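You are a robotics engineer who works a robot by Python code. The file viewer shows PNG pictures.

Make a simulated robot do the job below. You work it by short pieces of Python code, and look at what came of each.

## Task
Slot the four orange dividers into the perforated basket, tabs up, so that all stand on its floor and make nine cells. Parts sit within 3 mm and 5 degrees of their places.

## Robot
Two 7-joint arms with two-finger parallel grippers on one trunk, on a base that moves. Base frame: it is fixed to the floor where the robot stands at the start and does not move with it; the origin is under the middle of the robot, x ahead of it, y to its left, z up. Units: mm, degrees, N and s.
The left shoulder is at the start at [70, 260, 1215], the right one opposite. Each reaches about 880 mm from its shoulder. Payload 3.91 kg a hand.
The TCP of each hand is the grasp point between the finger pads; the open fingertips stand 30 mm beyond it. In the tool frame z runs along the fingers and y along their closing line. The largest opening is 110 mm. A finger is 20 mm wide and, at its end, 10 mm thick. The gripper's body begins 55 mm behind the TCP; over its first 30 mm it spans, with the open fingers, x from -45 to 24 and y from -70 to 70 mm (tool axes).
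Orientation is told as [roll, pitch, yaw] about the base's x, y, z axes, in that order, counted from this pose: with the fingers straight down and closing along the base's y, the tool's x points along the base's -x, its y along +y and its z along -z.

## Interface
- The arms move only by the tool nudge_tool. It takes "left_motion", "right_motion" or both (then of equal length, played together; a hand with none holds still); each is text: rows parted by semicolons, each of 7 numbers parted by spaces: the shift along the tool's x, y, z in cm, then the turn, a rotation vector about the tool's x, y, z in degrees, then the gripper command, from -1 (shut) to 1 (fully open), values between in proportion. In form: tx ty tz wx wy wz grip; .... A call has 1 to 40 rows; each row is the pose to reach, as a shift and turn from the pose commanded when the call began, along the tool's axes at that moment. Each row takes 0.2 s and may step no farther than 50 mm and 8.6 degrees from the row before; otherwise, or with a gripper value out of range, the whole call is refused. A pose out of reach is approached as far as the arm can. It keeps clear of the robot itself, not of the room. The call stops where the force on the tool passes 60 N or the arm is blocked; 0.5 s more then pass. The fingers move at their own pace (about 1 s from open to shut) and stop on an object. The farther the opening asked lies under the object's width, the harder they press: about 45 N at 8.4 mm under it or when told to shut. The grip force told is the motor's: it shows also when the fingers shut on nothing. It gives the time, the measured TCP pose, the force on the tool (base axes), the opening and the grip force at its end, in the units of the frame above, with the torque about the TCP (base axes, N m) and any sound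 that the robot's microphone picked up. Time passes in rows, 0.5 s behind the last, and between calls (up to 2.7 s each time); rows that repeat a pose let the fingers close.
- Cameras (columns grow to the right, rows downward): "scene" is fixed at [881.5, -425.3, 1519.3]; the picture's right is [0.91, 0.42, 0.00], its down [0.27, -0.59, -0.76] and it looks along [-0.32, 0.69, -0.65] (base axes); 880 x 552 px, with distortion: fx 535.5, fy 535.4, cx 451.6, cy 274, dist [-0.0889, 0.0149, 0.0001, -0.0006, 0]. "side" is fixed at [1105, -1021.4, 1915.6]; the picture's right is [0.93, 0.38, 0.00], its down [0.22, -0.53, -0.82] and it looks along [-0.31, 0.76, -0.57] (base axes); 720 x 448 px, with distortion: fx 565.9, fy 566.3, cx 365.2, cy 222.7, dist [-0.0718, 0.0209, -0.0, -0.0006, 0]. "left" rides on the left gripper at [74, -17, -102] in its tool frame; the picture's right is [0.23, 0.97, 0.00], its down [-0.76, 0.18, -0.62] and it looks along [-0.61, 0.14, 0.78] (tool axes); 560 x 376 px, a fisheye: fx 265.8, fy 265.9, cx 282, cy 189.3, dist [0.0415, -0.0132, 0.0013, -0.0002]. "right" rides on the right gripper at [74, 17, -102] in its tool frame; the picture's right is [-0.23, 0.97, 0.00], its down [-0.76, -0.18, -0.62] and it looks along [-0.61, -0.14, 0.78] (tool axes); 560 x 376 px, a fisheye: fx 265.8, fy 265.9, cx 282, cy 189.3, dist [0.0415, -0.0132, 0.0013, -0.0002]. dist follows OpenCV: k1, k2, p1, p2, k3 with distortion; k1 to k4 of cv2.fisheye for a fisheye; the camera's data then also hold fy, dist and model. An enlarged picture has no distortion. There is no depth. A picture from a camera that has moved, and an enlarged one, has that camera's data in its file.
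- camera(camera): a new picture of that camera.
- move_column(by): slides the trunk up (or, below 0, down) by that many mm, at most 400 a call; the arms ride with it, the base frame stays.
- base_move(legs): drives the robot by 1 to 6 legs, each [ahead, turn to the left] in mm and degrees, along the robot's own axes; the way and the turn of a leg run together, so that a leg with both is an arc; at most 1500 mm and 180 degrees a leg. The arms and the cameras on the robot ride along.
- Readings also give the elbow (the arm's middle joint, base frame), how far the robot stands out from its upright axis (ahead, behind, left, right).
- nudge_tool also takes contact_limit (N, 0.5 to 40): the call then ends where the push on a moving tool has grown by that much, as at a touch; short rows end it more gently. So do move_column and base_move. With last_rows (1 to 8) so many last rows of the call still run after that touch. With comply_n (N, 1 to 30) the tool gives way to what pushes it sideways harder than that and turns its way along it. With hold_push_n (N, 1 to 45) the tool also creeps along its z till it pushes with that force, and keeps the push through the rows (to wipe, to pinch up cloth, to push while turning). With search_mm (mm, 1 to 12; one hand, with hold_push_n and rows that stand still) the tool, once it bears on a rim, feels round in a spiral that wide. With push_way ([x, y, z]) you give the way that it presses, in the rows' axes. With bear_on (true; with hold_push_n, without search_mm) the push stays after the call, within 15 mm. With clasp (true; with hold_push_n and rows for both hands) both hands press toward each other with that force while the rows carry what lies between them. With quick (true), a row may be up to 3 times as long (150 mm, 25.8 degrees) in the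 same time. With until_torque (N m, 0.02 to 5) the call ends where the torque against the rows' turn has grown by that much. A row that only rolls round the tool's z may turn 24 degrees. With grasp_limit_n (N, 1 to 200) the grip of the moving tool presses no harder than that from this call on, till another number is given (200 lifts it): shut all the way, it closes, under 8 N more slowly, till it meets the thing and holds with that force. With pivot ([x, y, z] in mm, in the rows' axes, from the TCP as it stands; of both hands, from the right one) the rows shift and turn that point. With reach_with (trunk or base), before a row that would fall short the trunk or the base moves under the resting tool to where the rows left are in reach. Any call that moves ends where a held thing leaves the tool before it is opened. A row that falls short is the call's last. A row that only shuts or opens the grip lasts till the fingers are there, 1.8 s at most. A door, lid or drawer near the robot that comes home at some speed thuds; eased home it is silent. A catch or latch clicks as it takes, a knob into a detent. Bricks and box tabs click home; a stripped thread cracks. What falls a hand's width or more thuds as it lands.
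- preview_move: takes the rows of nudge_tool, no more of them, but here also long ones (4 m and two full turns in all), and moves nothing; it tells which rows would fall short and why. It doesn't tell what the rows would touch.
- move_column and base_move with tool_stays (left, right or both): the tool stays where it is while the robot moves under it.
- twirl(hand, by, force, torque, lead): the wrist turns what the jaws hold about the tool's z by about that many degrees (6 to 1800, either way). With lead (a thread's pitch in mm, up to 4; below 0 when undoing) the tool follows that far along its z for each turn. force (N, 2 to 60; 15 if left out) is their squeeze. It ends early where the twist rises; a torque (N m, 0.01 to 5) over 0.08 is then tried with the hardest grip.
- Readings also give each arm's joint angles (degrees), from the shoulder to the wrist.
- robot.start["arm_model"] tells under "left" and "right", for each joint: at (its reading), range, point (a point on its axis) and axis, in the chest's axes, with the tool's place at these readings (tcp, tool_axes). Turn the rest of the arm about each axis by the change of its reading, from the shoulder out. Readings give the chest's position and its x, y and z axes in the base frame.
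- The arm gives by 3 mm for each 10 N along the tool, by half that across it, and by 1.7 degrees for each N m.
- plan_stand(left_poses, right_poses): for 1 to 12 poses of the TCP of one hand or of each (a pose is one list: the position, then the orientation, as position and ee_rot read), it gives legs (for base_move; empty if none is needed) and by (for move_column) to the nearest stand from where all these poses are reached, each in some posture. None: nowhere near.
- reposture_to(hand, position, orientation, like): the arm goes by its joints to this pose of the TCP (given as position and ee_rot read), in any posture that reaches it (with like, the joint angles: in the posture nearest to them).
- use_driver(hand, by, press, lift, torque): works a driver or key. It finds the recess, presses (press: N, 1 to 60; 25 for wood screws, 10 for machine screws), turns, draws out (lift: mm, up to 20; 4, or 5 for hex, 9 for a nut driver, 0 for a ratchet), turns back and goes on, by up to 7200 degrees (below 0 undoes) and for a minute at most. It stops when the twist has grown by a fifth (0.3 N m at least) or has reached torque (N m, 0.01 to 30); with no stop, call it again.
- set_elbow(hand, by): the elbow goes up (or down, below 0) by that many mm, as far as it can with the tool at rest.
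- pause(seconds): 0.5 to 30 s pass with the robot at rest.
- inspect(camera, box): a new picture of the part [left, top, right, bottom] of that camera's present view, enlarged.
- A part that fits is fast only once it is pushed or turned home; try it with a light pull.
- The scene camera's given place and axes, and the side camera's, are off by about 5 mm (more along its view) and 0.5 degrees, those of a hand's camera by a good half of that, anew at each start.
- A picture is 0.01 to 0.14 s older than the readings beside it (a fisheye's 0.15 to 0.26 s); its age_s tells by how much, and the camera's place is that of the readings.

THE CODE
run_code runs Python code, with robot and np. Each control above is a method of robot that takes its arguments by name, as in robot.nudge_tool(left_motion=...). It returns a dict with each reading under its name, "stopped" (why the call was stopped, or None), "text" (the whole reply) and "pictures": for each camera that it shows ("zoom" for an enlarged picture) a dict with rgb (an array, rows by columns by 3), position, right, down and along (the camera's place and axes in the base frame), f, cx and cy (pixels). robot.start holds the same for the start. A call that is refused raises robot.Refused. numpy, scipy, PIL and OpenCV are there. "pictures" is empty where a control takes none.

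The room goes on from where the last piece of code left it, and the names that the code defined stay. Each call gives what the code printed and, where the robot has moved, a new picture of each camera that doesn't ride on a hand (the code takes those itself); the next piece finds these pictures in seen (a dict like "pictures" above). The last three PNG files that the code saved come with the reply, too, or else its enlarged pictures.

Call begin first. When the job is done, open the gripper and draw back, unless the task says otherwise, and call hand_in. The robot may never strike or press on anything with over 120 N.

Request:
begin()

```text
The code runs in /workdir/runs/start0.
time: 0.0
left_position: [407.8, 473.6, 1094.2]
left_ee_rot: [0.0, 0.0, 0.0]
left_wrist_force: [0.1, 0.3, 0.9]
left_moment: [0.0, 0.0, 0.01]
left_finger_gap: 110.1
left_grasp_force: 0.0
left_joint angles: [-22.0, 127.4, 18.4, 117.3, -65.8, 26.4, 136.4]
left_elbow: [185.3, 555.3, 1426.5]
right_position: [312.3, 47.0, 1202.6]
right_ee_rot: [0.0, 0.0, 0.2]
right_wrist_force: [-0.4, -0.4, -0.3]
right_moment: [0.0, -0.01, -0.01]
right_finger_gap: 109.9
right_grasp_force: 0.0
right_joint angles: [139.2, -3.2, -89.7, 111.7, -64.2, 43.5, -144.6]
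right_elbow: [316.4, -207.7, 1499.5]
trunk travel left (down, up): [-725.0, 215.0]
robot x, y, heading: [1.2, 0.5, -0.1]
stands out: [462.0, 284.0, 639.0, 323.0]
chest position: [0.2, -1.8, 1214.7]
chest axes: [[1.0, 0.0, -0.0001], [0.0, 1.0, -0.0002], [0.0001, 0.0002, 1.0]]
at 0 s; pictures: scene, side
```

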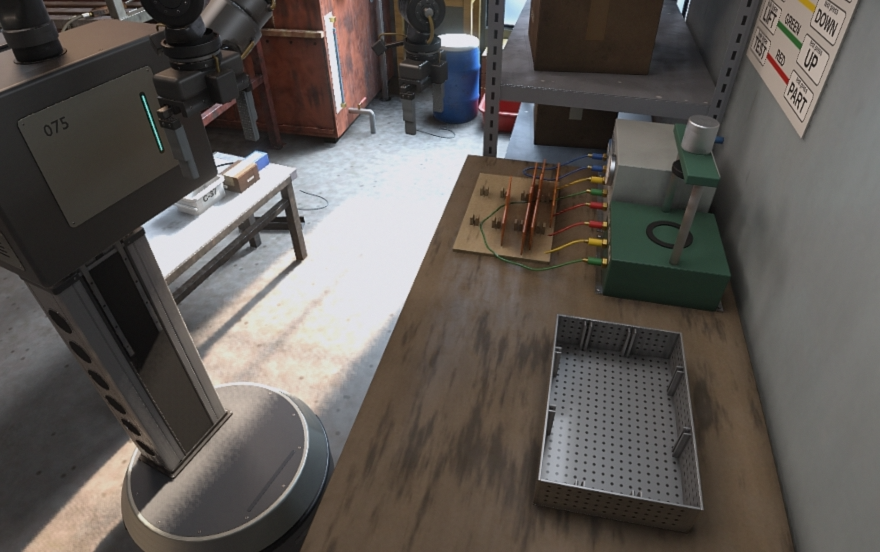

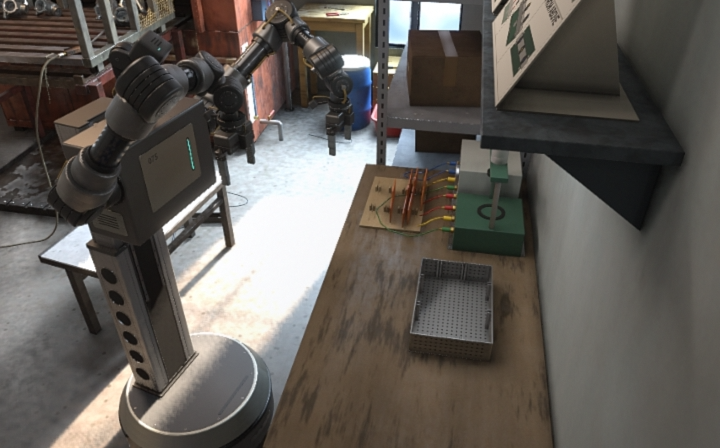

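```python
import numpy as np, cv2
from PIL import Image
print(robot.start.keys())
for k,v in robot.start['pictures'].items():
    print(k,{a:(b if a!='rgb' else b.shape) for a,b in v.items()})
r=robot.inspect(camera='scene',box=[440,140,620,280]); Image.fromarray(r['pictures']['zoom']['rgb']).save('a.png')
print({a:(b if a!='rgb' else b.shape) for a,b in r['pictures']['zoom'].items()})
r=robot.inspect(camera='scene',box=[500,300,740,540]); Image.fromarray(r['pictures']['zoom']['rgb']).save('b.png')
r=robot.inspect(camera='side',box=[350,155,470,245]); Image.fromarray(r['pictures']['zoom']['rgb']).save('c.png')
print(robot.start['arm_model'])
```

```text
dict_keys(['stopped', 'text', 'time', 'left_position', 'left_ee_rot', 'left_wrist_force', 'left_moment', 'left_finger_gap', 'left_grasp_force', 'left_joint angles', 'left_elbow', 'right_position', 'right_ee_rot', 'right_wrist_force', 'right_moment', 'right_finger_gap', 'right_grasp_force', 'right_joint angles', 'right_elbow', 'trunk travel left (down, up)', 'robot x, y, heading', 'stands out', 'chest position', 'chest axes', 'pictures', 'arm_model'])
scene {'position': array([ 881.5, -425.3, 1519.3]), 'right': array([0.9067, 0.4217, 0.    ]), 'down': array([ 0.2724, -0.5857, -0.7634]), 'along': array([-0.3219,  0.6922, -0.6459]), 'f': 535.5, 'cx': 451.6, 'cy': 274.0, 'fy': 535.4, 'dist': array([-0.0889,  0.0149,  0.0001, -0.0006,  0.    ]), 'model': 'radial', 'age_s': 0.071, 'rgb': (552, 880, 3)}
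right {'position': array([ 239.5,   63.7, 1304.4]), 'right': array([0.2253, 0.9743, 0.002 ]), 'down': array([ 0.7623, -0.1777,  0.6224]), 'along': array([ 0.6068, -0.1386, -0.7827]), 'f': 265.8, 'cx': 282.0, 'cy': 189.3, 'fy': 265.9, 'dist': array([ 0.0415, -0.0132,  0.0013, -0.0002]), 'model': 'fisheye', 'age_s': 0.248, 'rgb': (376, 560, 3)}
left {'position': array([ 332.7,  457.2, 1196.5]), 'right': array([-2.267e-01,  9.740e-01, -4.000e-04]), 'down': array([0.7618, 0.1776, 0.6229]), 'along': array([ 0.6068,  0.1409, -0.7823]), 'f': 265.8, 'cx': 282.0, 'cy': 189.3, 'fy': 265.9, 'dist': array([ 0.0415, -0.0132,  0.0013, -0.0002]), 'model': 'fisheye', 'age_s': 0.247, 'rgb': (376, 560, 3)}
side {'position': array([ 1105. , -1021.4,  1915.6]), 'right': array([0.9263, 0.3768, 0.    ]), 'down': array([ 0.2163, -0.5318, -0.8188]), 'along': array([-0.3085,  0.7584, -0.5741]), 'f': 565.9, 'cx': 365.2, 'cy': 222.7, 'fy': 566.3, 'dist': array([-0.0718,  0.0209, -0.    , -0.0006,  0.    ]), 'model': 'radial', 'age_s': 0.085, 'rgb': (448, 720, 3)}
{'position': array([ 881.5, -425.3, 1519.3]), 'right': array([0.9067, 0.4217, 0.    ]), 'down': array([ 0.2724, -0.5857, -0.7634]), 'along': array([-0.3219,  0.6922, -0.6459]), 'f': 2067.1, 'cx': 132.4, 'cy': 524.9, 'age_s': 0.071, 'rgb': (548, 880, 3)}
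{'left': {'at': [-21.95, 127.43, 18.39, 117.3, -65.78, 26.41, 136.4], 'range': [[-66.0, 170.0], [-23.0, 147.0], [-147.0, 147.0], [2.0, 144.0], [-84.0, 84.0], [-115.0, 115.0], [-172.0, 172.0]], 'point': [[69.8, 187.5, 0.1], [69.8, 259.9, 0.1], [95.6, 350.0, 64.2], [186.0, 554.3, 209.8], [382.7, 449.4, 138.3], [407.7, 473.2, 68.9], [407.7, 473.2, 13.9]], 'axis': [[0.0, -1.0, -0.0002], [0.9275, 0.0001, -0.3737], [-0.2272, -0.7939, -0.564], [0.011, 0.577, -0.8167], [-0.6485, -0.6175, -0.445], [-0.6896, 0.7242, 0.0], [-0.0002, -0.0003, 1.0]], 'slides': [False, False, False, False, False, False, False], 'tcp': [407.8, 473.3, -121.1], 'tool_axes': [[-1.0, 0.0001, -0.0002], [0.0001, 1.0, 0.0003], [0.0002, 0.0003, -1.0]]}, 'right': {'at': [139.24, -3.17, -89.69, 111.67, -64.24, 43.49, -144.63], 'range': [[-66.0, 170.0], [-23.0, 147.0], [-147.0, 147.0], [2.0, 144.0], [-84.0, 84.0], [-115.0, 115.0], [-172.0, 172.0]], 'point': [[69.8, -188.1, 0.0], [69.8, -260.4, 0.0], [143.8, -254.2, 85.9], [315.2, -208.6, 285.1], [269.0, 15.0, 233.4], [312.5, 46.0, 177.2], [312.6, 46.0, 122.2]], 'axis': [[0.0, -1.0, -0.0002], [0.7576, 0.0002, -0.6528], [0.6518, 0.0551, 0.7564], [-0.7574, -0.0056, 0.653], [0.5908, 0.42, 0.6889], [-0.5796, 0.8149, 0.0003], [0.0006, 0.0008, -1.0]], 'slides': [False, False, False, False, False, False, False], 'tcp': [312.6, 46.1, -12.8], 'tool_axes': [[-1.0, -0.0009, -0.0006], [-0.0009, 1.0, 0.0008], [0.0006, 0.0008, -1.0]]}}
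at 0 s; pictures: a.png, b.png, c.png
```

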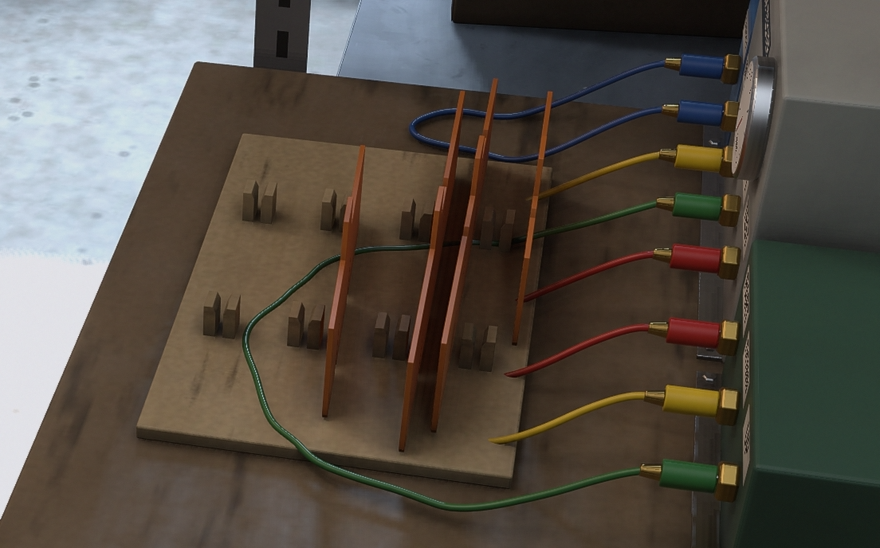

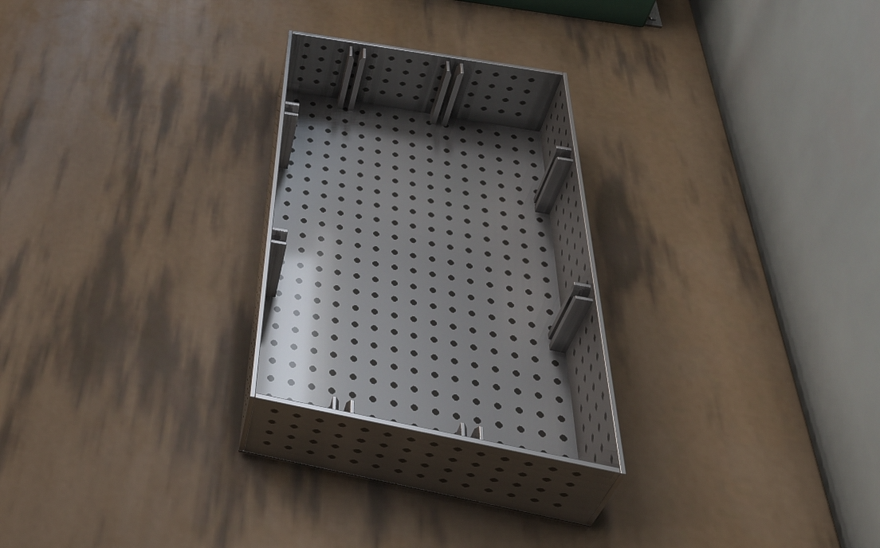

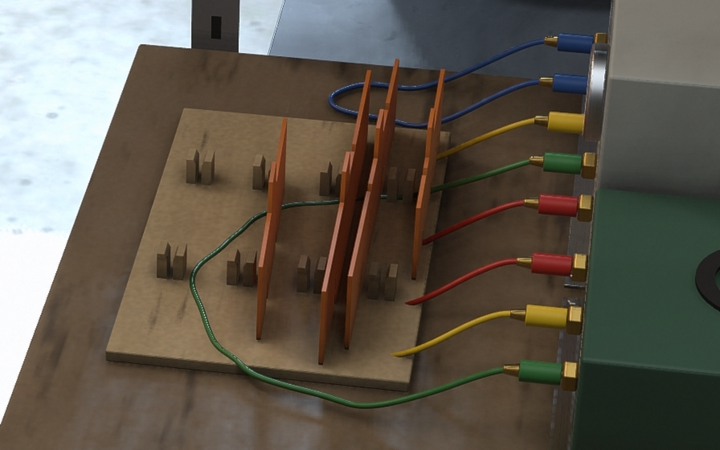

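```python
def ray(p,u,v):
    f=p['f']; fy=p.get('fy',f)
    K=np.array([[f,0,p['cx']],[0,fy,p['cy']],[0,0,1.]])
    pt=np.array([[[u,v]]],float)
    m=p.get('model')
    if m=='fisheye': x,y=cv2.fisheye.undistortPoints(pt,K,np.array(p['dist'],float))[0,0]
    elif m=='radial': x,y=cv2.undistortPointsIter(pt,K,np.array(p['dist'],float),None,None,(3,50,1e-9))[0,0]
    else: x,y=(u-p['cx'])/f,(v-p['cy'])/fy
    d=x*np.array(p['right'])+y*np.array(p['down'])+np.array(p['along'])
    return np.array(p['position'],float),d/np.linalg.norm(d)
def tri(*obs):
    A=np.zeros((3,3));b=np.zeros(3);R=[]
    for p,u,v in obs:
        o,d=ray(p,u,v);M=np.eye(3)-np.outer(d,d);A+=M;b+=M@o;R.append((o,M))
    X=np.linalg.solve(A,b)
    return X.round(1),[round(float(np.linalg.norm(M@(X-o))),1) for o,M in R]
def onz(p,u,v,z):
    o,d=ray(p,u,v);return o+d*(z-o[2])/d[2]
def proj(p,X):
    X=np.atleast_2d(np.array(X,float))-p['position']
    c=np.stack([X@p['right'],X@p['down'],X@p['along']],1)
    f=p['f']; fy=p.get('fy',f)
    K=np.array([[f,0,p['cx']],[0,fy,p['cy']],[0,0,1.]])
    m=p.get('model')
    if m=='fisheye': return cv2.fisheye.projectPoints(c[None],np.zeros(3),np.zeros(3),K,np.array(p['dist'],float))[0][0]
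    if m=='radial': return cv2.projectPoints(c,np.zeros(3),np.zeros(3),K,np.array(p['dist'],float))[0][:,0]
    return np.stack([c[:,0]/c[:,2]*f+p['cx'],c[:,1]/c[:,2]*fy+p['cy']],1)
def save(p,n): Image.fromarray(p['rgb'] if isinstance(p,dict) else p).save(n)
def zoom(cam,box,n=None):
    p=robot.inspect(camera=cam,box=box)['pictures']['zoom']
    if n: save(p,n)
    return p
za=zoom('scene',[440,140,620,280]); zb=zoom('scene',[500,300,740,540]); zc=zoom('side',[350,155,470,245])
zd=zoom('side',[390,245,520,375],'d.png')
for n,a,c in [('board FL',(137,429),(107,353)),('board FR',(513,478),(409,383)),('board BL',(243,134),(184,109)),('table corner',(196,62),(139,44)),
 ('d1 far top',(362,147),(285,119)),('d1 near bot',(325,416),(259,339)),('d2 far top',(462,92),(369,71)),('d2 near bot',(402,450),(322,363)),('d3 far top',(496,80),(397,60)),('d3 near bot',(434,430),(347,347)),('d4 far top',(550,92),(443,70)),('d4 near bot',(516,343),(415,278))]:
    print(n,tri((za,*a),(zc,*c)))
save(robot.start['pictures']['left'],'l.png');save(robot.start['pictures']['right'],'r.png')
```

```text
board FL (array([526.9, 346.6, 864.3]), [2.0, 2.0])
board FR (array([700.8, 454.1, 813.9]), [0.4, 0.4])
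board BL (array([513.7, 514.2, 949.9]), [2.0, 2.0])
table corner (array([410.1, 689.4, 887.7]), [1.9, 1.9])
d1 far top (array([515.5, 722.9, 830.9]), [2.2, 2.2])
d1 near bot (array([588.3, 467.7, 810.9]), [1.7, 1.7])
d2 far top (array([568.3, 759.8, 864.6]), [2.3, 2.3])
d2 near bot (array([637.3, 458.3, 809.8]), [1.6, 1.6])
d3 far top (array([587.3, 768.3, 873.5]), [2.1, 2.1])
d3 near bot (array([646.7, 484.8, 808.2]), [1.1, 1.1])
d4 far top (array([622.1, 773.5, 870. ]), [2.3, 2.3])
d4 near bot (array([659. , 604.7, 794.2]), [0.1, 0.1])
at 0 s; pictures: d.png, l.png, r.png
```

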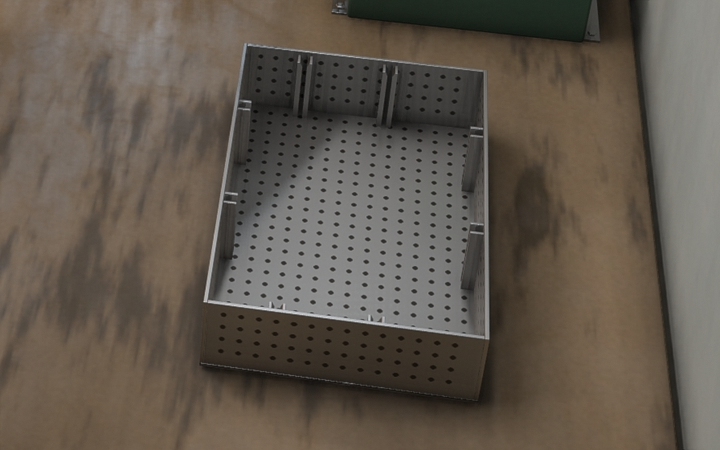

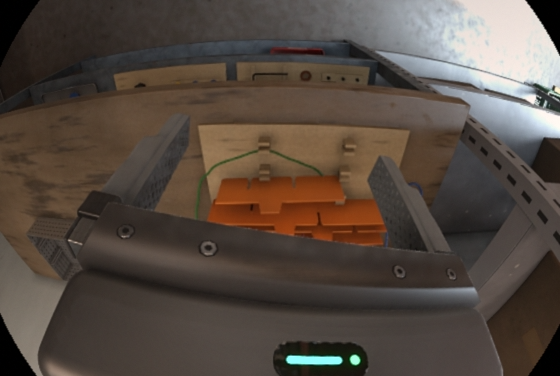

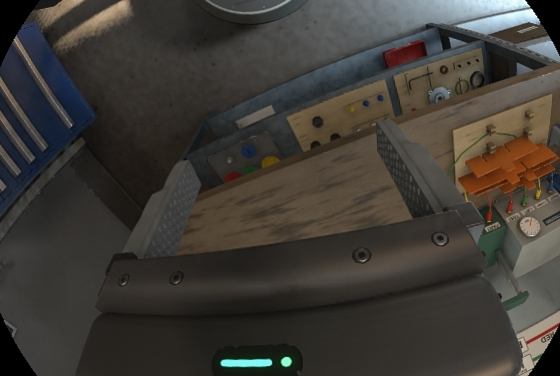

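```python
zl=zoom('left',[180,110,420,260],'l.png')
zr=zoom('right',[430,85,560,225],'r.png')
print({a:(b if a!='rgb' else b.shape) for a,b in zl.items()})
print({a:(b if a!='rgb' else b.shape) for a,b in zr.items()})
```

```text
{'position': array([ 332.7,  457.2, 1196.5]), 'right': array([-2.267e-01,  9.740e-01, -4.000e-04]), 'down': array([0.7618, 0.1776, 0.6229]), 'along': array([ 0.6068,  0.1409, -0.7823]), 'f': 562.8, 'cx': 232.2, 'cy': 290.7, 'age_s': 0.247, 'rgb': (560, 560, 3)}
{'position': array([ 239.5,   63.7, 1304.4]), 'right': array([0.2253, 0.9743, 0.002 ]), 'down': array([ 0.7623, -0.1777,  0.6224]), 'along': array([ 0.6068, -0.1386, -0.7827]), 'f': 489.4, 'cx': -302.2, 'cy': 390.3, 'age_s': 0.248, 'rgb': (560, 560, 3)}
at 0 s; pictures: l.png, r.png
```

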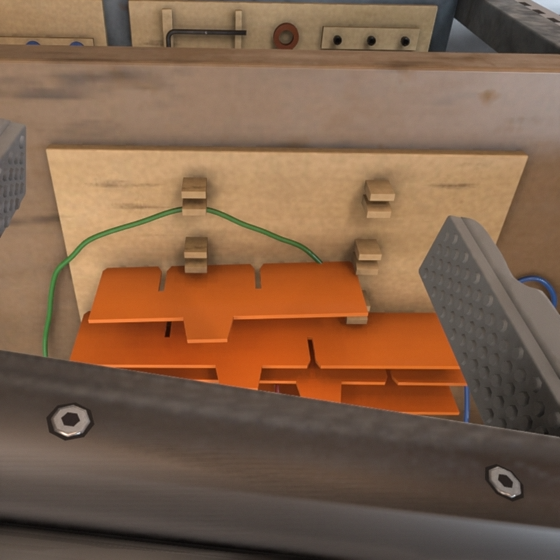

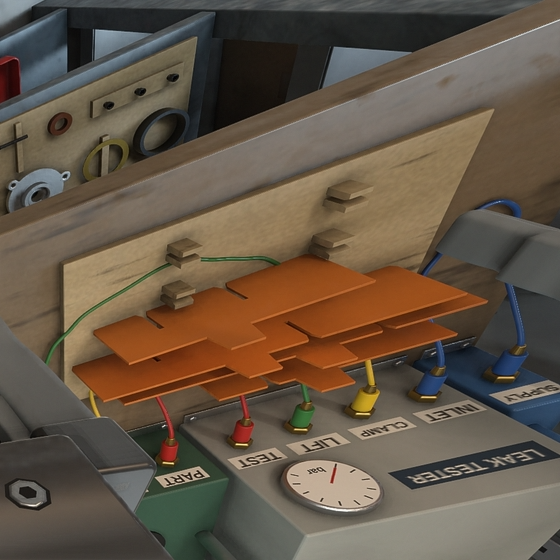

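```python
for n,obs in [('board near-front',[(zl,48,150),(zr,62,263),(za,137,429),(zc,107,353)]),
 ('board far-front',[(zl,527,156),(zr,493,109),(za,243,134),(zc,184,109)]),
 ('d1 top near',[(zl,90,320),(zr,130,362)]),
 ('d1 top far',[(zl,368,313),(zr,374,280),(za,362,147),(zc,285,119)]),
 ('d1 bot near',[(zl,103,268),(zr,93,331),(za,325,416),(zc,259,339)]),
 ('d1 bot far',[(zl,353,262),(zr,310,254)]),
 ('d1 tab near',[(zl,188,341),(zr,232,349)]),
 ('d1 tab far',[(zl,228,340),(zr,266,339)]),
 ('d2 top far',[(zl,468,370),(zr,488,299),(za,462,92),(zc,369,71)]),
 ]:
    print(n,tri(*obs))
for n,a,d in [('basket FL',(290,32),(246,44)),('FR',(566,73),(486,70)),('NL',(251,396),(203,302)),('NR',(624,473),(489,338))]:
    print(n,tri((zb,*a),(zd,*d)), onz(zb,*a,870).round(1),onz(zd,*d,870).round(1))
```

```text
board near-front (array([517.2, 371.8, 844.8]), [2.0, 2.7, 3.3, 1.1])
board far-front (array([449.4, 682.5, 847.7]), [3.3, 4.3, 3.7, 2.6])
d1 top near (array([608.5, 419.8, 905.6]), [2.0, 2.0])
d1 top far (array([556.8, 601. , 906.8]), [3.0, 4.1, 3.9, 2.0])
d1 bot near (array([605.5, 417.9, 849.5]), [2.3, 3.0, 2.4, 1.9])
d1 bot far (array([559.9, 604.2, 846.7]), [3.5, 3.5])
d1 tab near (array([592.9, 487.1, 927.3]), [2.6, 2.6])
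d1 tab far (array([587.5, 513. , 926.6]), [3.2, 3.2])
d2 top far (array([589.9, 690.2, 910.8]), [4.0, 11.1, 6.7, 6.1])
basket FL (array([774.4, 229.1, 890.6]), [1.3, 1.3]) [770.1 249.1 870. ] [768.5 255.7 870. ]
FR (array([971.1, 268. , 894.3]), [0.0, 0.0]) [974.6 295.  870. ] [967.9 298.7 870. ]
NL (array([838.5, -76.2, 901.4]), [0.0, 0.0]) [836.3 -58.5 870. ] [830.3 -46.9 870. ]
NR (array([1034.1,  -32.1,  899.4]), [0.6, 0.6]) [1040.9  -14.   870. ] [1032.4   -2.9  870. ]
at 0 s; pictures: none, as the robot has not moved
```

```python
from scipy.spatial.transform import Rotation as Rot
R0=np.diag([-1.,1,-1])
def Rm(e): return Rot.from_euler('xyz',e,degrees=True).as_matrix()@R0
def eul(R): return Rot.from_matrix(R@R0).as_euler('xyz',degrees=True)
S=dict(robot.start)
G={'left':1.0,'right':1.0}
def upd(r):
    global S
    S.update({k:v for k,v in r.items() if k not in('pictures',)})
    return r
def pose(h): return np.array(S[h+'_position'],float),Rm(S[h+'_ee_rot'])
def brief(h,r=None):
    r=r or S
    print(h,'t',r.get('time'),'pos',r[h+'_position'],'rot',r[h+'_ee_rot'],'F',r[h+'_wrist_force'],'M',r[h+'_moment'],'gap',r[h+'_finger_gap'],'gf',r[h+'_grasp_force'],'q',r[h+'_joint angles'],'elb',r[h+'_elbow'],'stop',r['stopped'])
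def mkrows(h,P,R=None,g=None,step=30,astep=6,hold=0,ease=True):
    p0,Rc=pose(h)
    if R is None: R=Rc
    d=Rc.T@(np.array(P,float)-p0); w=Rot.from_matrix(Rc.T@R).as_rotvec(degrees=True)
    n=int(max(1,np.ceil(np.linalg.norm(d)/step),np.ceil(np.linalg.norm(w)/astep)))
    if g is None: g=G[h]
    fr=list(np.arange(1,n+1)/n)
    if ease and n>=2: fr=[0.4/n]+fr[:-1]+[1-0.3/n,1]
    fr+= [1]*hold
    return ';'.join(' '.join('%.3f'%x for x in [*(d*s/10),*(w*s),g]) for s in fr)
def go(h,P,R=None,g=None,step=30,astep=6,hold=0,quiet=False,ease=True,**kw):
    rows=mkrows(h,P,R,g,step,astep,hold,ease)
    r=upd(robot.nudge_tool(**{h+'_motion':rows},**kw))
    if g is not None: G[h]=g
    if not quiet: brief(h)
    return r
def prev(h,P,R=None):
    print(robot.preview_move(**{h+'_motion':mkrows(h,P,R)})['text'])
def cam(c,n=None):
    p=robot.camera(camera=c)['pictures'][c]
    if n: save(p,n)
    return p
prev('left',[540,520,1070],Rm([0,0,12]))
r=go('left',[540,520,1070],Rm([0,0,12]),hold=2)
print(r['text'])
L1=cam('left','l.png')
zl1=zoom('left',[150,0,430,230],'l2.png')
```

```text
every row is in reach
left t 1.9 pos [540.0, 520.8, 1069.1] rot [-0.1, -0.1, 11.9] F [0.5, 0.2, 0.4] M [0.04, 0.02, -0.04] gap 110.1 gf 0.1 q [-45.1, 138.8, 21.0, 82.0, -58.6, 36.5, 133.0] elb [295.9, 501.7, 1401.4] stop None
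time: 1.9
left_position: [540.0, 520.8, 1069.1]
left_ee_rot: [-0.1, -0.1, 11.9]
left_wrist_force: [0.5, 0.2, 0.4]
left_mean force: [-0.11, -0.38, 0.17]
left_moment: [0.04, 0.02, -0.04]
left_finger_gap: 110.1
left_grasp_force: 0.1
left_joint angles: [-45.1, 138.8, 21.0, 82.0, -58.6, 36.5, 133.0]
left_elbow: [295.9, 501.7, 1401.4]
right_position: [312.2, 47.3, 1202.6]
right_ee_rot: [0.0, 0.0, 0.2]
right_wrist_force: [0.5, -1.0, -0.2]
right_mean force: [-0.17, -0.16, 0.04]
right_moment: [-0.01, 0.0, 0.0]
right_finger_gap: 109.9
right_grasp_force: 0.0
right_joint angles: [139.2, -3.2, -89.7, 111.6, -64.2, 43.5, -144.7]
right_elbow: [316.4, -207.7, 1499.5]
left joints allow a turn about the tool's z of: [310.0, -50.0]
trunk travel left (down, up): [-725.0, 215.0]
robot x, y, heading: [1.2, 0.5, -0.1]
stands out: [594.0, 284.0, 592.0, 323.0]
chest position: [-0.1, -1.9, 1214.7]
chest axes: [[1.0, 0.0, 0.0001], [0.0, 1.0, -0.0002], [-0.0001, 0.0002, 1.0]]
at 2 s; pictures: scene, side, l.png, l2.png
```

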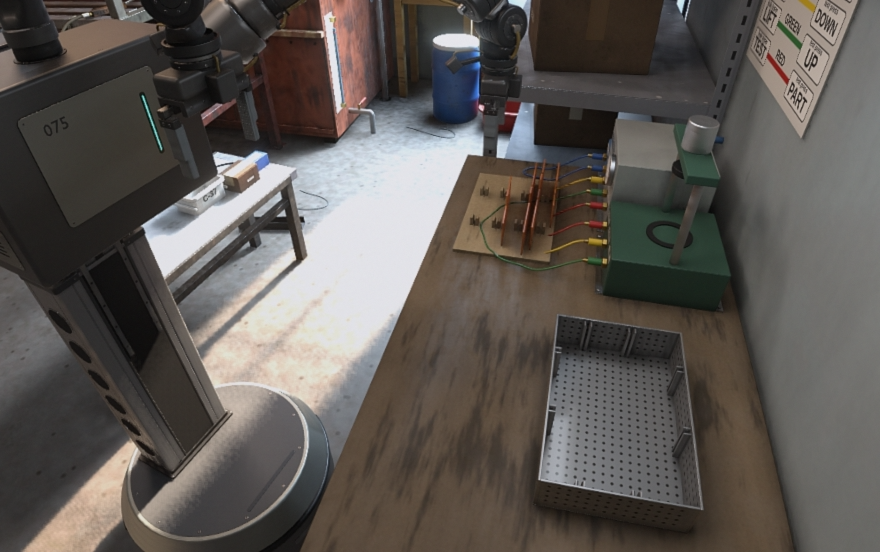

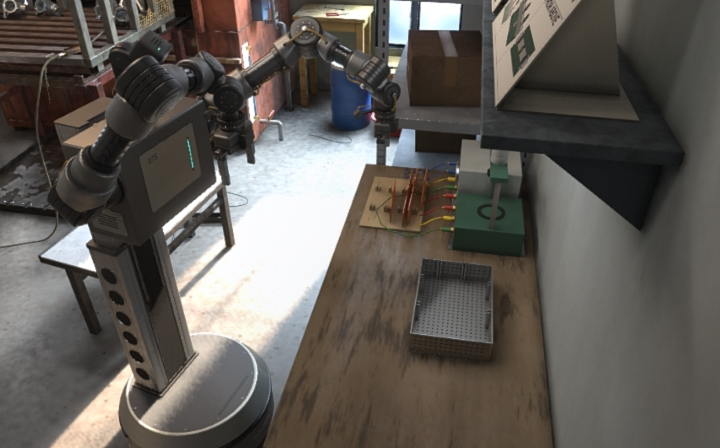

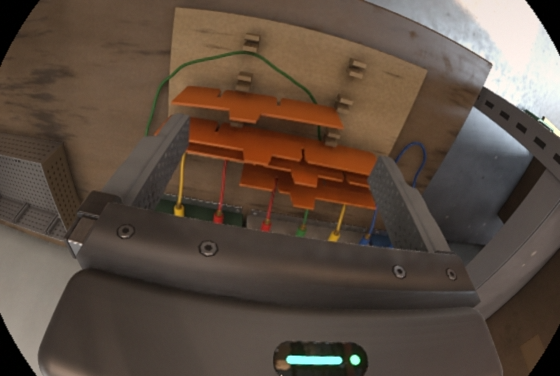

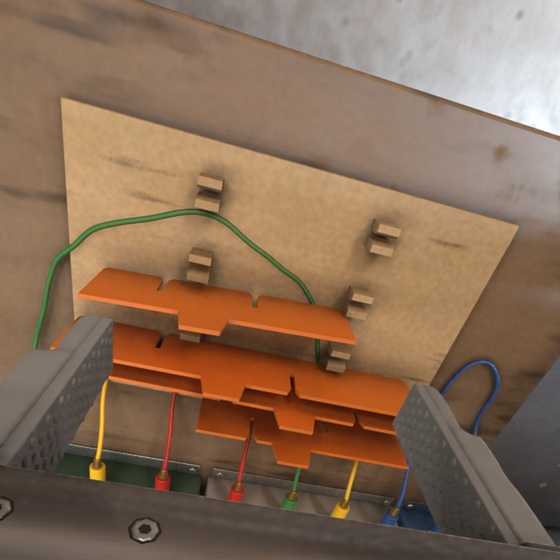

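```python
for n,obs in [('board near-front',[(zl,48,150),(zr,62,263),(zl1,62,98)]),
 ('board far-front',[(zl,527,156),(zr,493,109),(zl1,518,227)]),
 ('d1 top near',[(zl,90,320),(zr,130,362),(zl1,79,294)]),
 ('d1 top far',[(zl,368,313),(zr,374,280),(zl1,356,341)]),
 ('d1 bot near',[(zl,103,268),(zr,93,331),(zl1,108,268)]),
 ('d1 tab near',[(zl,188,341),(zr,232,349),(zl1,180,327)]),
 ('d1 tab far',[(zl,228,340),(zr,266,339),(zl1,221,333)]),
 ]:
    print(n,tri(*obs))
sc=seen['scene'];sd=seen['side']
for n,a,b in [('tester top front near',(617,178),(461,178)),('tester top front far',(616,119),(462,140)),('green top front near',(609,258),(455,226)),('cyl',(702,120),(500,150))]:
    print(n,tri((sc,*a),(sd,*b)))
for uv in [(548,440),(537,255)]: print(onz(sd,*uv,838))
for uv in [(790,550),(735,300),(305,550),(468,156)]: print(onz(sc,*uv,838))
prev('left',[600,580,1080],Rm([0,0,-78]))
r=go('left',[600,580,1080],Rm([0,0,-78]),hold=2)
L2=cam('left','l.png')
zl2=zoom('left',[170,0,400,230],'l2.png')
```

```text
board near-front (array([518.7, 373.2, 843.2]), [1.0, 2.4, 1.3])
board far-front (array([450.4, 685.4, 847.7]), [3.1, 3.8, 1.3])
d1 top near (array([607.9, 420. , 905.6]), [1.5, 2.6, 1.1])
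d1 top far (array([559. , 604.6, 905. ]), [1.8, 3.8, 2.1])
d1 bot near (array([607.2, 420. , 847.1]), [2.8, 3.2, 2.3])
d1 tab near (array([591.6, 487.4, 927.4]), [1.8, 3.4, 1.9])
d1 tab far (array([585. , 512.6, 927.5]), [2.0, 4.5, 2.6])
tester top front near (array([781., 641., 937.]), [0.7, 0.7])
tester top front far (array([736.1, 805.8, 996.8]), [2.5, 2.5])
green top front near (array([818.7, 434.9, 879.5]), [1.7, 1.7])
cyl (array([ 914.2,  474.4, 1158.8]), [7.6, 7.6])
[1202.34115186 -208.17654096  838.        ]
[1082.81112086  441.25332639  838.        ]
[1161.12066463   -6.07115257  838.        ]
[1065.18065096  463.45147166  838.        ]
[ 601.06168363 -255.45019225  838.        ]
[375.35194902 767.40738787 838.        ]
every row is in reach
left t 6.0 pos [597.9, 579.8, 1079.3] rot [0.0, -0.1, -77.7] F [0.3, 0.2, 0.2] M [0.03, 0.0, -0.03] gap 110.1 gf 0.1 q [-60.4, 146.7, 20.2, 46.3, -67.0, 53.0, 20.9] elb [365.6, 460.2, 1345.2] stop None
at 6 s; pictures: scene, side, l.png, l2.png
```

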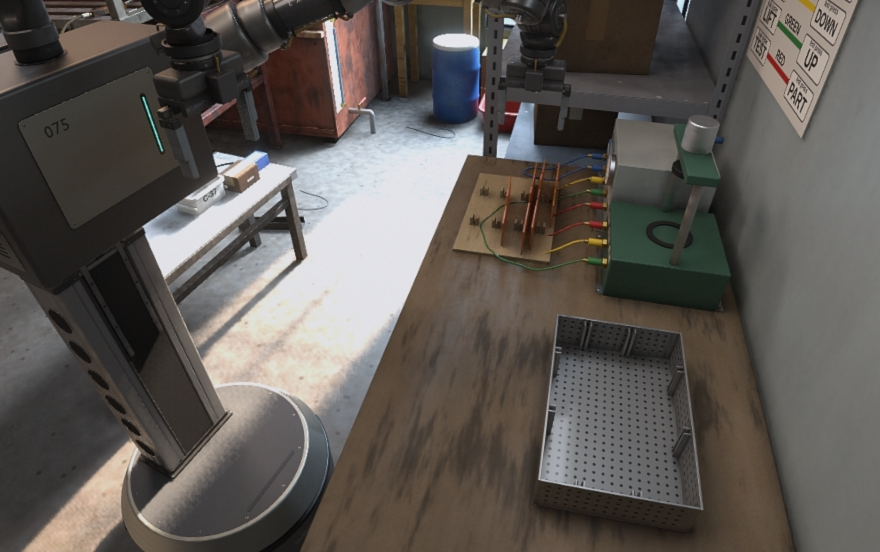

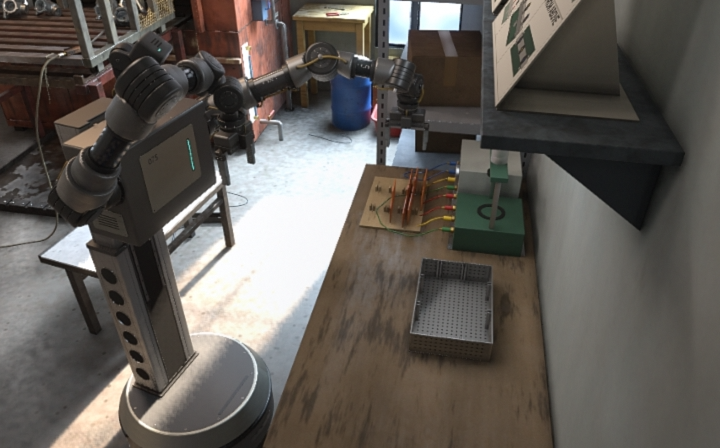

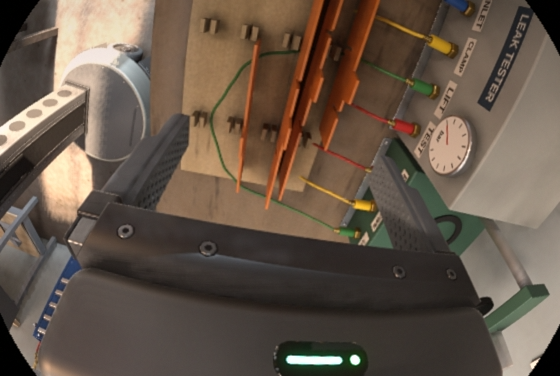

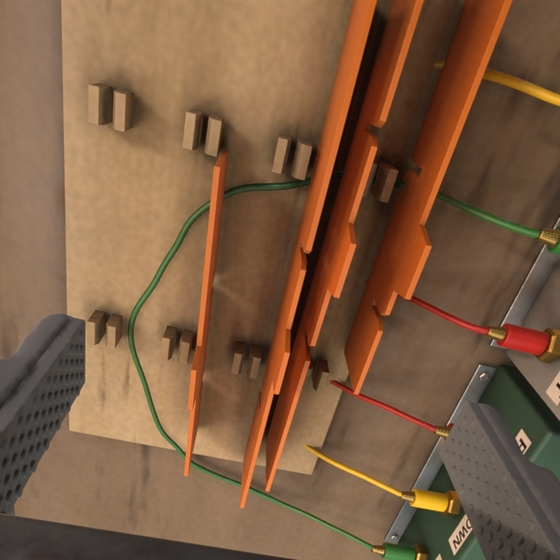

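```python
from scipy.optimize import least_squares
AM=robot.start['arm_model']
def fk(h,q):
    m=AM[h];R=np.eye(3);t=np.zeros(3);pts=[]
    for i in range(7):
        a=np.array(m['axis'][i]);a=a/np.linalg.norm(a);p=np.array(m['point'][i])
        pts.append(R@p+t)
        Ri=Rot.from_rotvec(a*np.radians(q[i]-m['at'][i])).as_matrix()
        t=R@(p-Ri@p)+t;R=R@Ri
    return R@np.array(m['tcp'])+t,R@np.array(m['tool_axes']).T,np.array(pts)
p,R,pts=fk('left',S['left_joint angles']);print(p+S['chest position'],eul(R),S['left_position'])
def ik(h,P,R,chest,head,q0=None,n=8,seed=0):
    Rc=Rot.from_euler('z',head,degrees=True).as_matrix()
    Pl=Rc.T@(np.array(P,float)-chest);Rl=Rc.T@R
    rg=np.array(AM[h]['range']);mid=rg.mean(1);hw=(rg[:,1]-rg[:,0])/2
    rs=np.random.RandomState(seed);out=[]
    def f(q):
        p,Rq,_=fk(h,q)
        return np.r_[p-Pl,Rot.from_matrix(Rq@Rl.T).as_rotvec()*300,2*((q-mid)/hw)**3]
    for k in range(n):
        qi=np.clip(q0,rg[:,0]+.1,rg[:,1]-.1) if (q0 is not None and k==0) else mid+hw*rs.uniform(-.8,.8,7)
        s=least_squares(f,qi,bounds=(rg[:,0],rg[:,1]),max_nfev=60)
        e=np.linalg.norm(s.fun[:6]);mar=np.min(hw-abs(s.x-mid))
        out.append((round(e,1),round(mar),s.x.round(0),(Rc@fk(h,s.x)[2][3]+chest).round(0)))
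    out.sort(key=lambda o:(o[0]>1.5,-o[1]) )
    return out
th=np.radians(12.5);nn=np.array([np.cos(th),np.sin(th),0]);tt=np.array([-np.sin(th),np.cos(th),0])
def W(n,t,z): return n*nn+t*tt+np.array([0,0,z])
tg=[('d1',W(680,370,945),-77.5),('d4',W(770,450,1040),-77.5),('long far',W(940,-100,935),-77.5),('long far hi',W(940,-100,1030),-77.5),('short',W(905,-150,935),12.5),('short hi',W(905,-150,1030),12.5)]
import time
for (bn,bt,hd,cz) in [(205,-50,-20,1215),(205,-80,-10,1180)]:
    print(bn,bt,hd,cz)
    for nme,P,y in tg:
        o=ik('left',P,Rm([0,0,y]),W(bn,bt,cz),hd,n=4)
        print(' ',nme,o[0])
print(robot.plan_stand(left_poses=[[*P,0,0,y] for _,P,y in tg])['text'])
```

```text
[ 598.42587223  578.06954539 1079.89312224] [-1.10752522e-01 -4.76900330e-02 -7.77016095e+01] [597.9, 579.8, 1079.3]
205 -50 -20 1215
  d1 (np.float64(0.0), 19, array([ 26., 121., -67., 125., -45.,   4.,  45.]), array([ 420.,  557., 1374.]))
  d4 (np.float64(0.0), 22, array([ 15., 125., -54.,  99., -51.,  29.,  30.]), array([ 443.,  531., 1412.]))
  long far (np.float64(0.0), 16, array([ 101.,   26., -125.,   61.,  -68.,   23.,   69.]), array([ 741.,  232., 1265.]))
  long far hi (np.float64(0.0), 14, array([ 113.,   24., -133.,   63.,  -70.,   34.,   69.]), array([ 726.,  226., 1335.]))
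  short (np.float64(0.0), 9, array([  98.,   23., -116.,   62.,  -73.,   18.,  163.]), array([ 743.,  206., 1255.]))
  short hi (np.float64(0.0), 7, array([ 111.,   21., -124.,   65.,  -74.,   29.,  165.]), array([ 727.,  202., 1329.]))
205 -80 -10 1180
  d1 (np.float64(0.0), 23, array([  7., 119., -38., 121., -51.,  11.,  45.]), array([ 393.,  544., 1349.]))
  d4 (np.float64(0.0), 31, array([132.,  28., 103.,  91.,  53.,  36.,  75.]), array([ 604.,  372., 1389.]))
  long far (np.float64(0.0), 14, array([ 102.,   10., -133.,   46.,  -67.,   36.,   62.]), array([ 705.,  187., 1241.]))
  long far hi (np.float64(0.0), 4, array([ 113.,    7., -143.,   47.,  -67.,   50.,   62.]), array([ 688.,  174., 1305.]))
  short (np.float64(0.0), 11, array([ 101.,    7., -122.,   49.,  -73.,   28.,  155.]), array([ 704.,  167., 1237.]))
  short hi (np.float64(0.0), 10, array([ 112.,    4., -132.,   49.,  -74.,   43.,  155.]), array([ 686.,  154., 1304.]))
legs: [[225.0, 0.0], [0.0, -30.0]]
by: 0.0
at 6 s; pictures: scene, side
```

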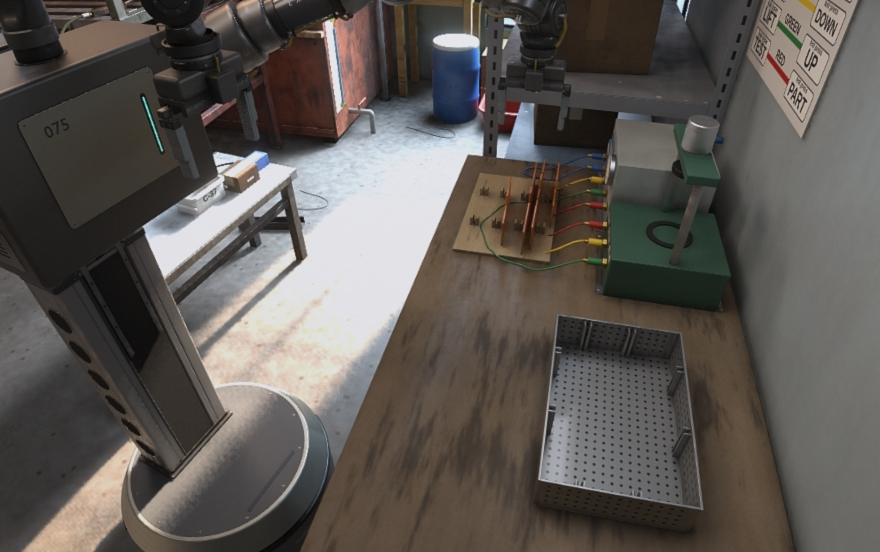

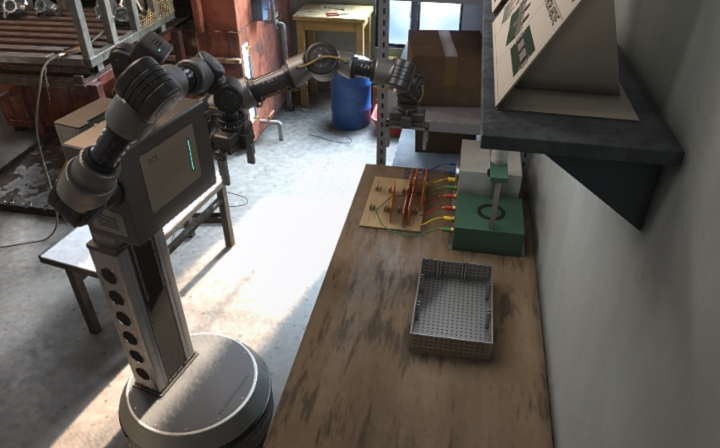

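```python
def onplane(p,u,v,nrm,c):
    o,d=ray(p,u,v);return o+d*(c-o@nrm)/(d@nrm)
def NT(P): P=np.array(P);return np.array([P@nn,P@tt,P[...,2]]).T.round(1)
for wn in (1140,1160):
    X=onplane(sd,682,152,nn,wn);print(NT(X),NT(onz(sd,482,135,X[2])),NT(onz(sd,482,5,X[2])),NT(onplane(sd,641,230,nn,wn)))
r=go('left',[590,470,1080],Rm([0,0,-78]),hold=2)
L3=cam('left','l.png')
r=go('left',[570,690,1080],Rm([0,0,-78]),hold=2) if False else None
zl3=zoom('left',[170,0,400,230],'l2.png')
```

```text
[1140.  -574.1 1596.9] [ 895.2 -572.8 1596.9] [ 897.6   91.9 1596.9] [1140.  -530.8 1448.2]
[1160.  -527.2 1574.3] [ 897.9 -525.7 1574.3] [ 900.4  186.  1574.3] [1160.  -480.8 1415.1]
left t 7.6 pos [593.2, 468.7, 1079.9] rot [-0.3, 0.4, -78.1] F [0.1, 0.5, -0.3] M [0.05, 0.0, 0.0] gap 110.1 gf 0.1 q [-54.5, 144.9, 35.6, 70.3, -70.0, 37.1, 39.7] elb [345.0, 462.2, 1376.8] stop None
at 8 s; pictures: scene, side, l.png, l2.png
```

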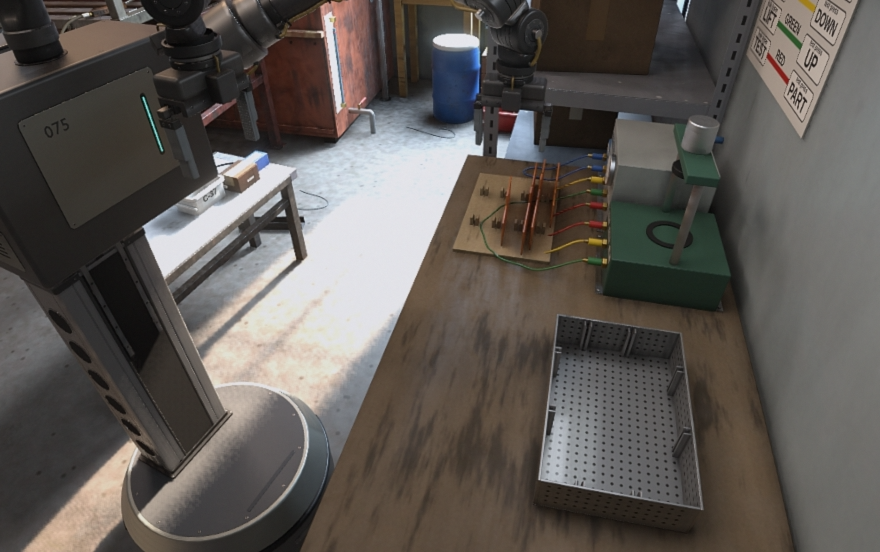

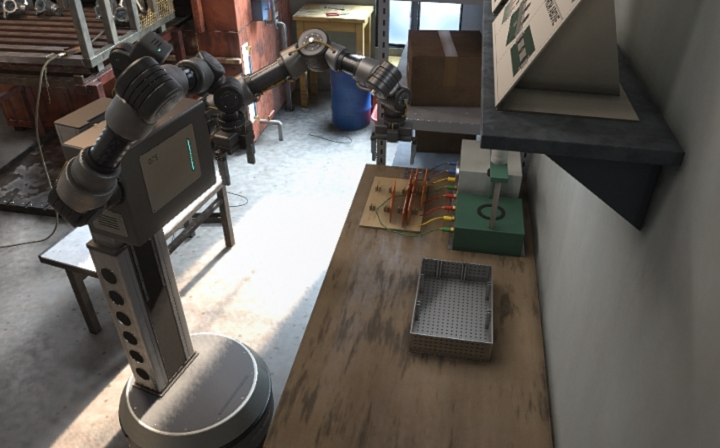

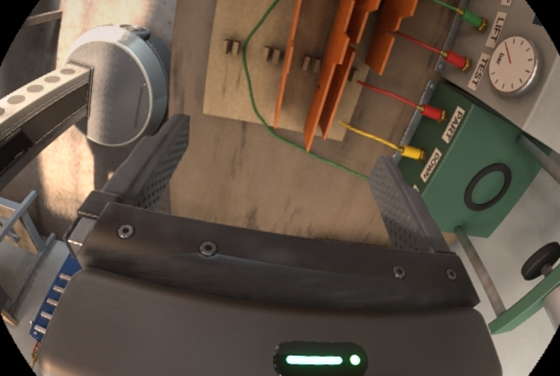

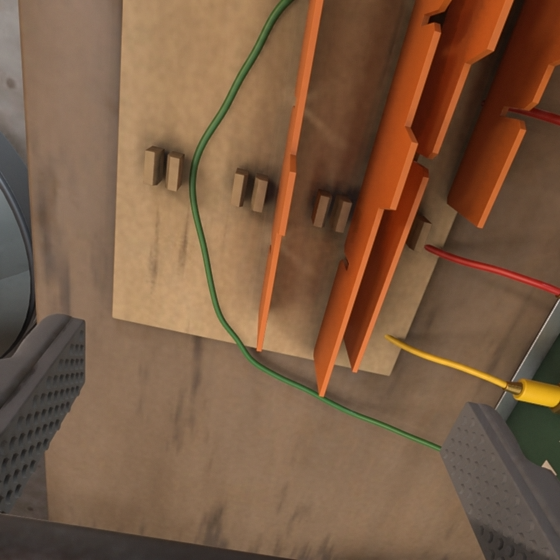

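```python
r=go('left',[370,450,1110],Rm([0,0,-60]),hold=1)
r=upd(robot.base_move(legs=[[0,-8.5],[212,0],[0,-13.5]],contact_limit=20))
print(r['text'])
```

```text
left t 10.2 pos [368.2, 451.3, 1108.5] rot [0.2, -0.2, -60.2] F [-0.4, 0.3, -0.3] M [0.01, -0.04, -0.01] gap 110.1 gf 0.1 q [-14.9, 124.4, 20.5, 127.1, -70.0, 27.2, 82.8] elb [151.1, 568.1, 1423.5] stop None
time: 18.6
left_position: [728.0, 241.1, 1109.2]
left_ee_rot: [0.3, -0.3, -82.9]
left_wrist_force: [0.4, 1.3, -0.4]
left_moment: [0.03, 0.02, 0.01]
left_finger_gap: 110.1
left_grasp_force: 0.1
left_joint angles: [-15.0, 124.5, 20.6, 127.1, -70.0, 27.2, 82.7]
left_elbow: [577.9, 428.7, 1420.0]
right_position: [519.9, -111.2, 1202.6]
right_ee_rot: [0.1, 0.1, -22.5]
right_wrist_force: [0.3, -0.2, -0.4]
right_moment: [0.01, -0.01, 0.02]
right_finger_gap: 109.9
right_grasp_force: 0.1
right_joint angles: [139.2, -3.2, -89.7, 111.7, -64.2, 43.4, -144.5]
right_elbow: [423.3, -346.2, 1500.0]
trunk travel left (down, up): [-725.0, 215.0]
robot x, y, heading: [212.4, -35.2, -22.3]
stands out: [435.0, 284.0, 650.0, 323.0]
chest position: [214.0, -32.7, 1215.6]
chest axes: [[0.9226, -0.3858, -0.0003], [0.3858, 0.9226, 0.0001], [0.0002, -0.0002, 1.0]]
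at 19 s; pictures: scene, side
```

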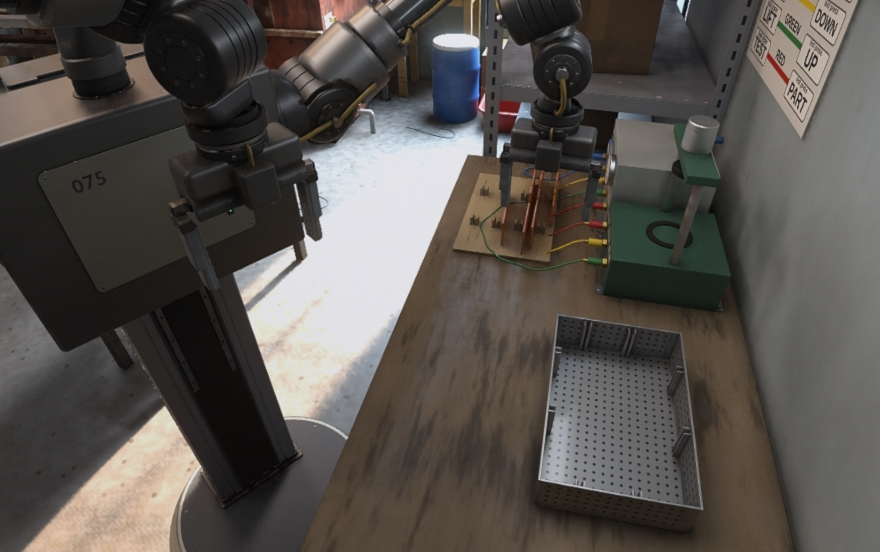

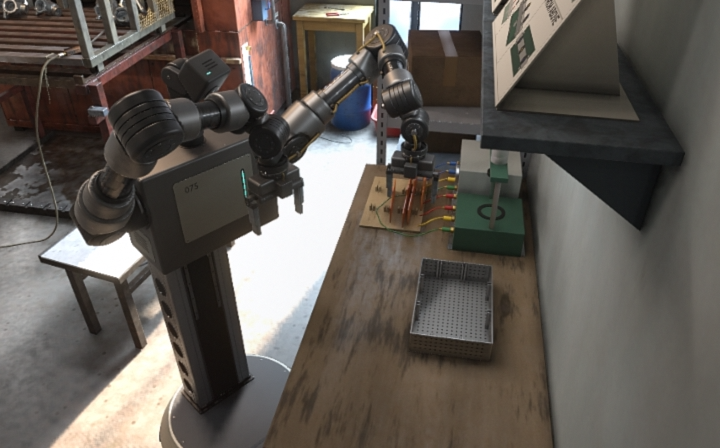

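```python
VIEWS={}
def snap(name,h='left',boxes=()):
    p=cam(h); p['tcp']=pose(h)
    VIEWS[name]=p
    return p
def boxfor(p,pts,m=10):
    uv=proj(p,pts);H,Wd=p['rgb'].shape[:2]
    b=[max(0,uv[:,0].min()-m),max(0,uv[:,1].min()-m),min(Wd,uv[:,0].max()+m),min(H,uv[:,1].max()+m)]
    return [int(round(x)) for x in b]
prev('left',W(890,20,1070),Rm([0,0,-77.5]))
r=go('left',W(890,20,1070),Rm([0,0,-77.5]),hold=3)
b1=snap('b1');save(b1,'l.png')
zb1=zoom('left',[150,0,400,240],'l2.png');VIEWS['zb1']=zb1
```

```text
every row is in reach
left t 20.7 pos [864.3, 215.1, 1070.7] rot [0.0, 0.3, -77.5] F [0.7, 0.5, -0.1] M [0.02, -0.01, -0.02] gap 110.1 gf 0.0 q [-39.8, 136.3, 23.5, 96.8, -59.7, 30.4, 76.0] elb [662.0, 335.6, 1414.1] stop None
at 21 s; pictures: scene, side, l.png, l2.png
```

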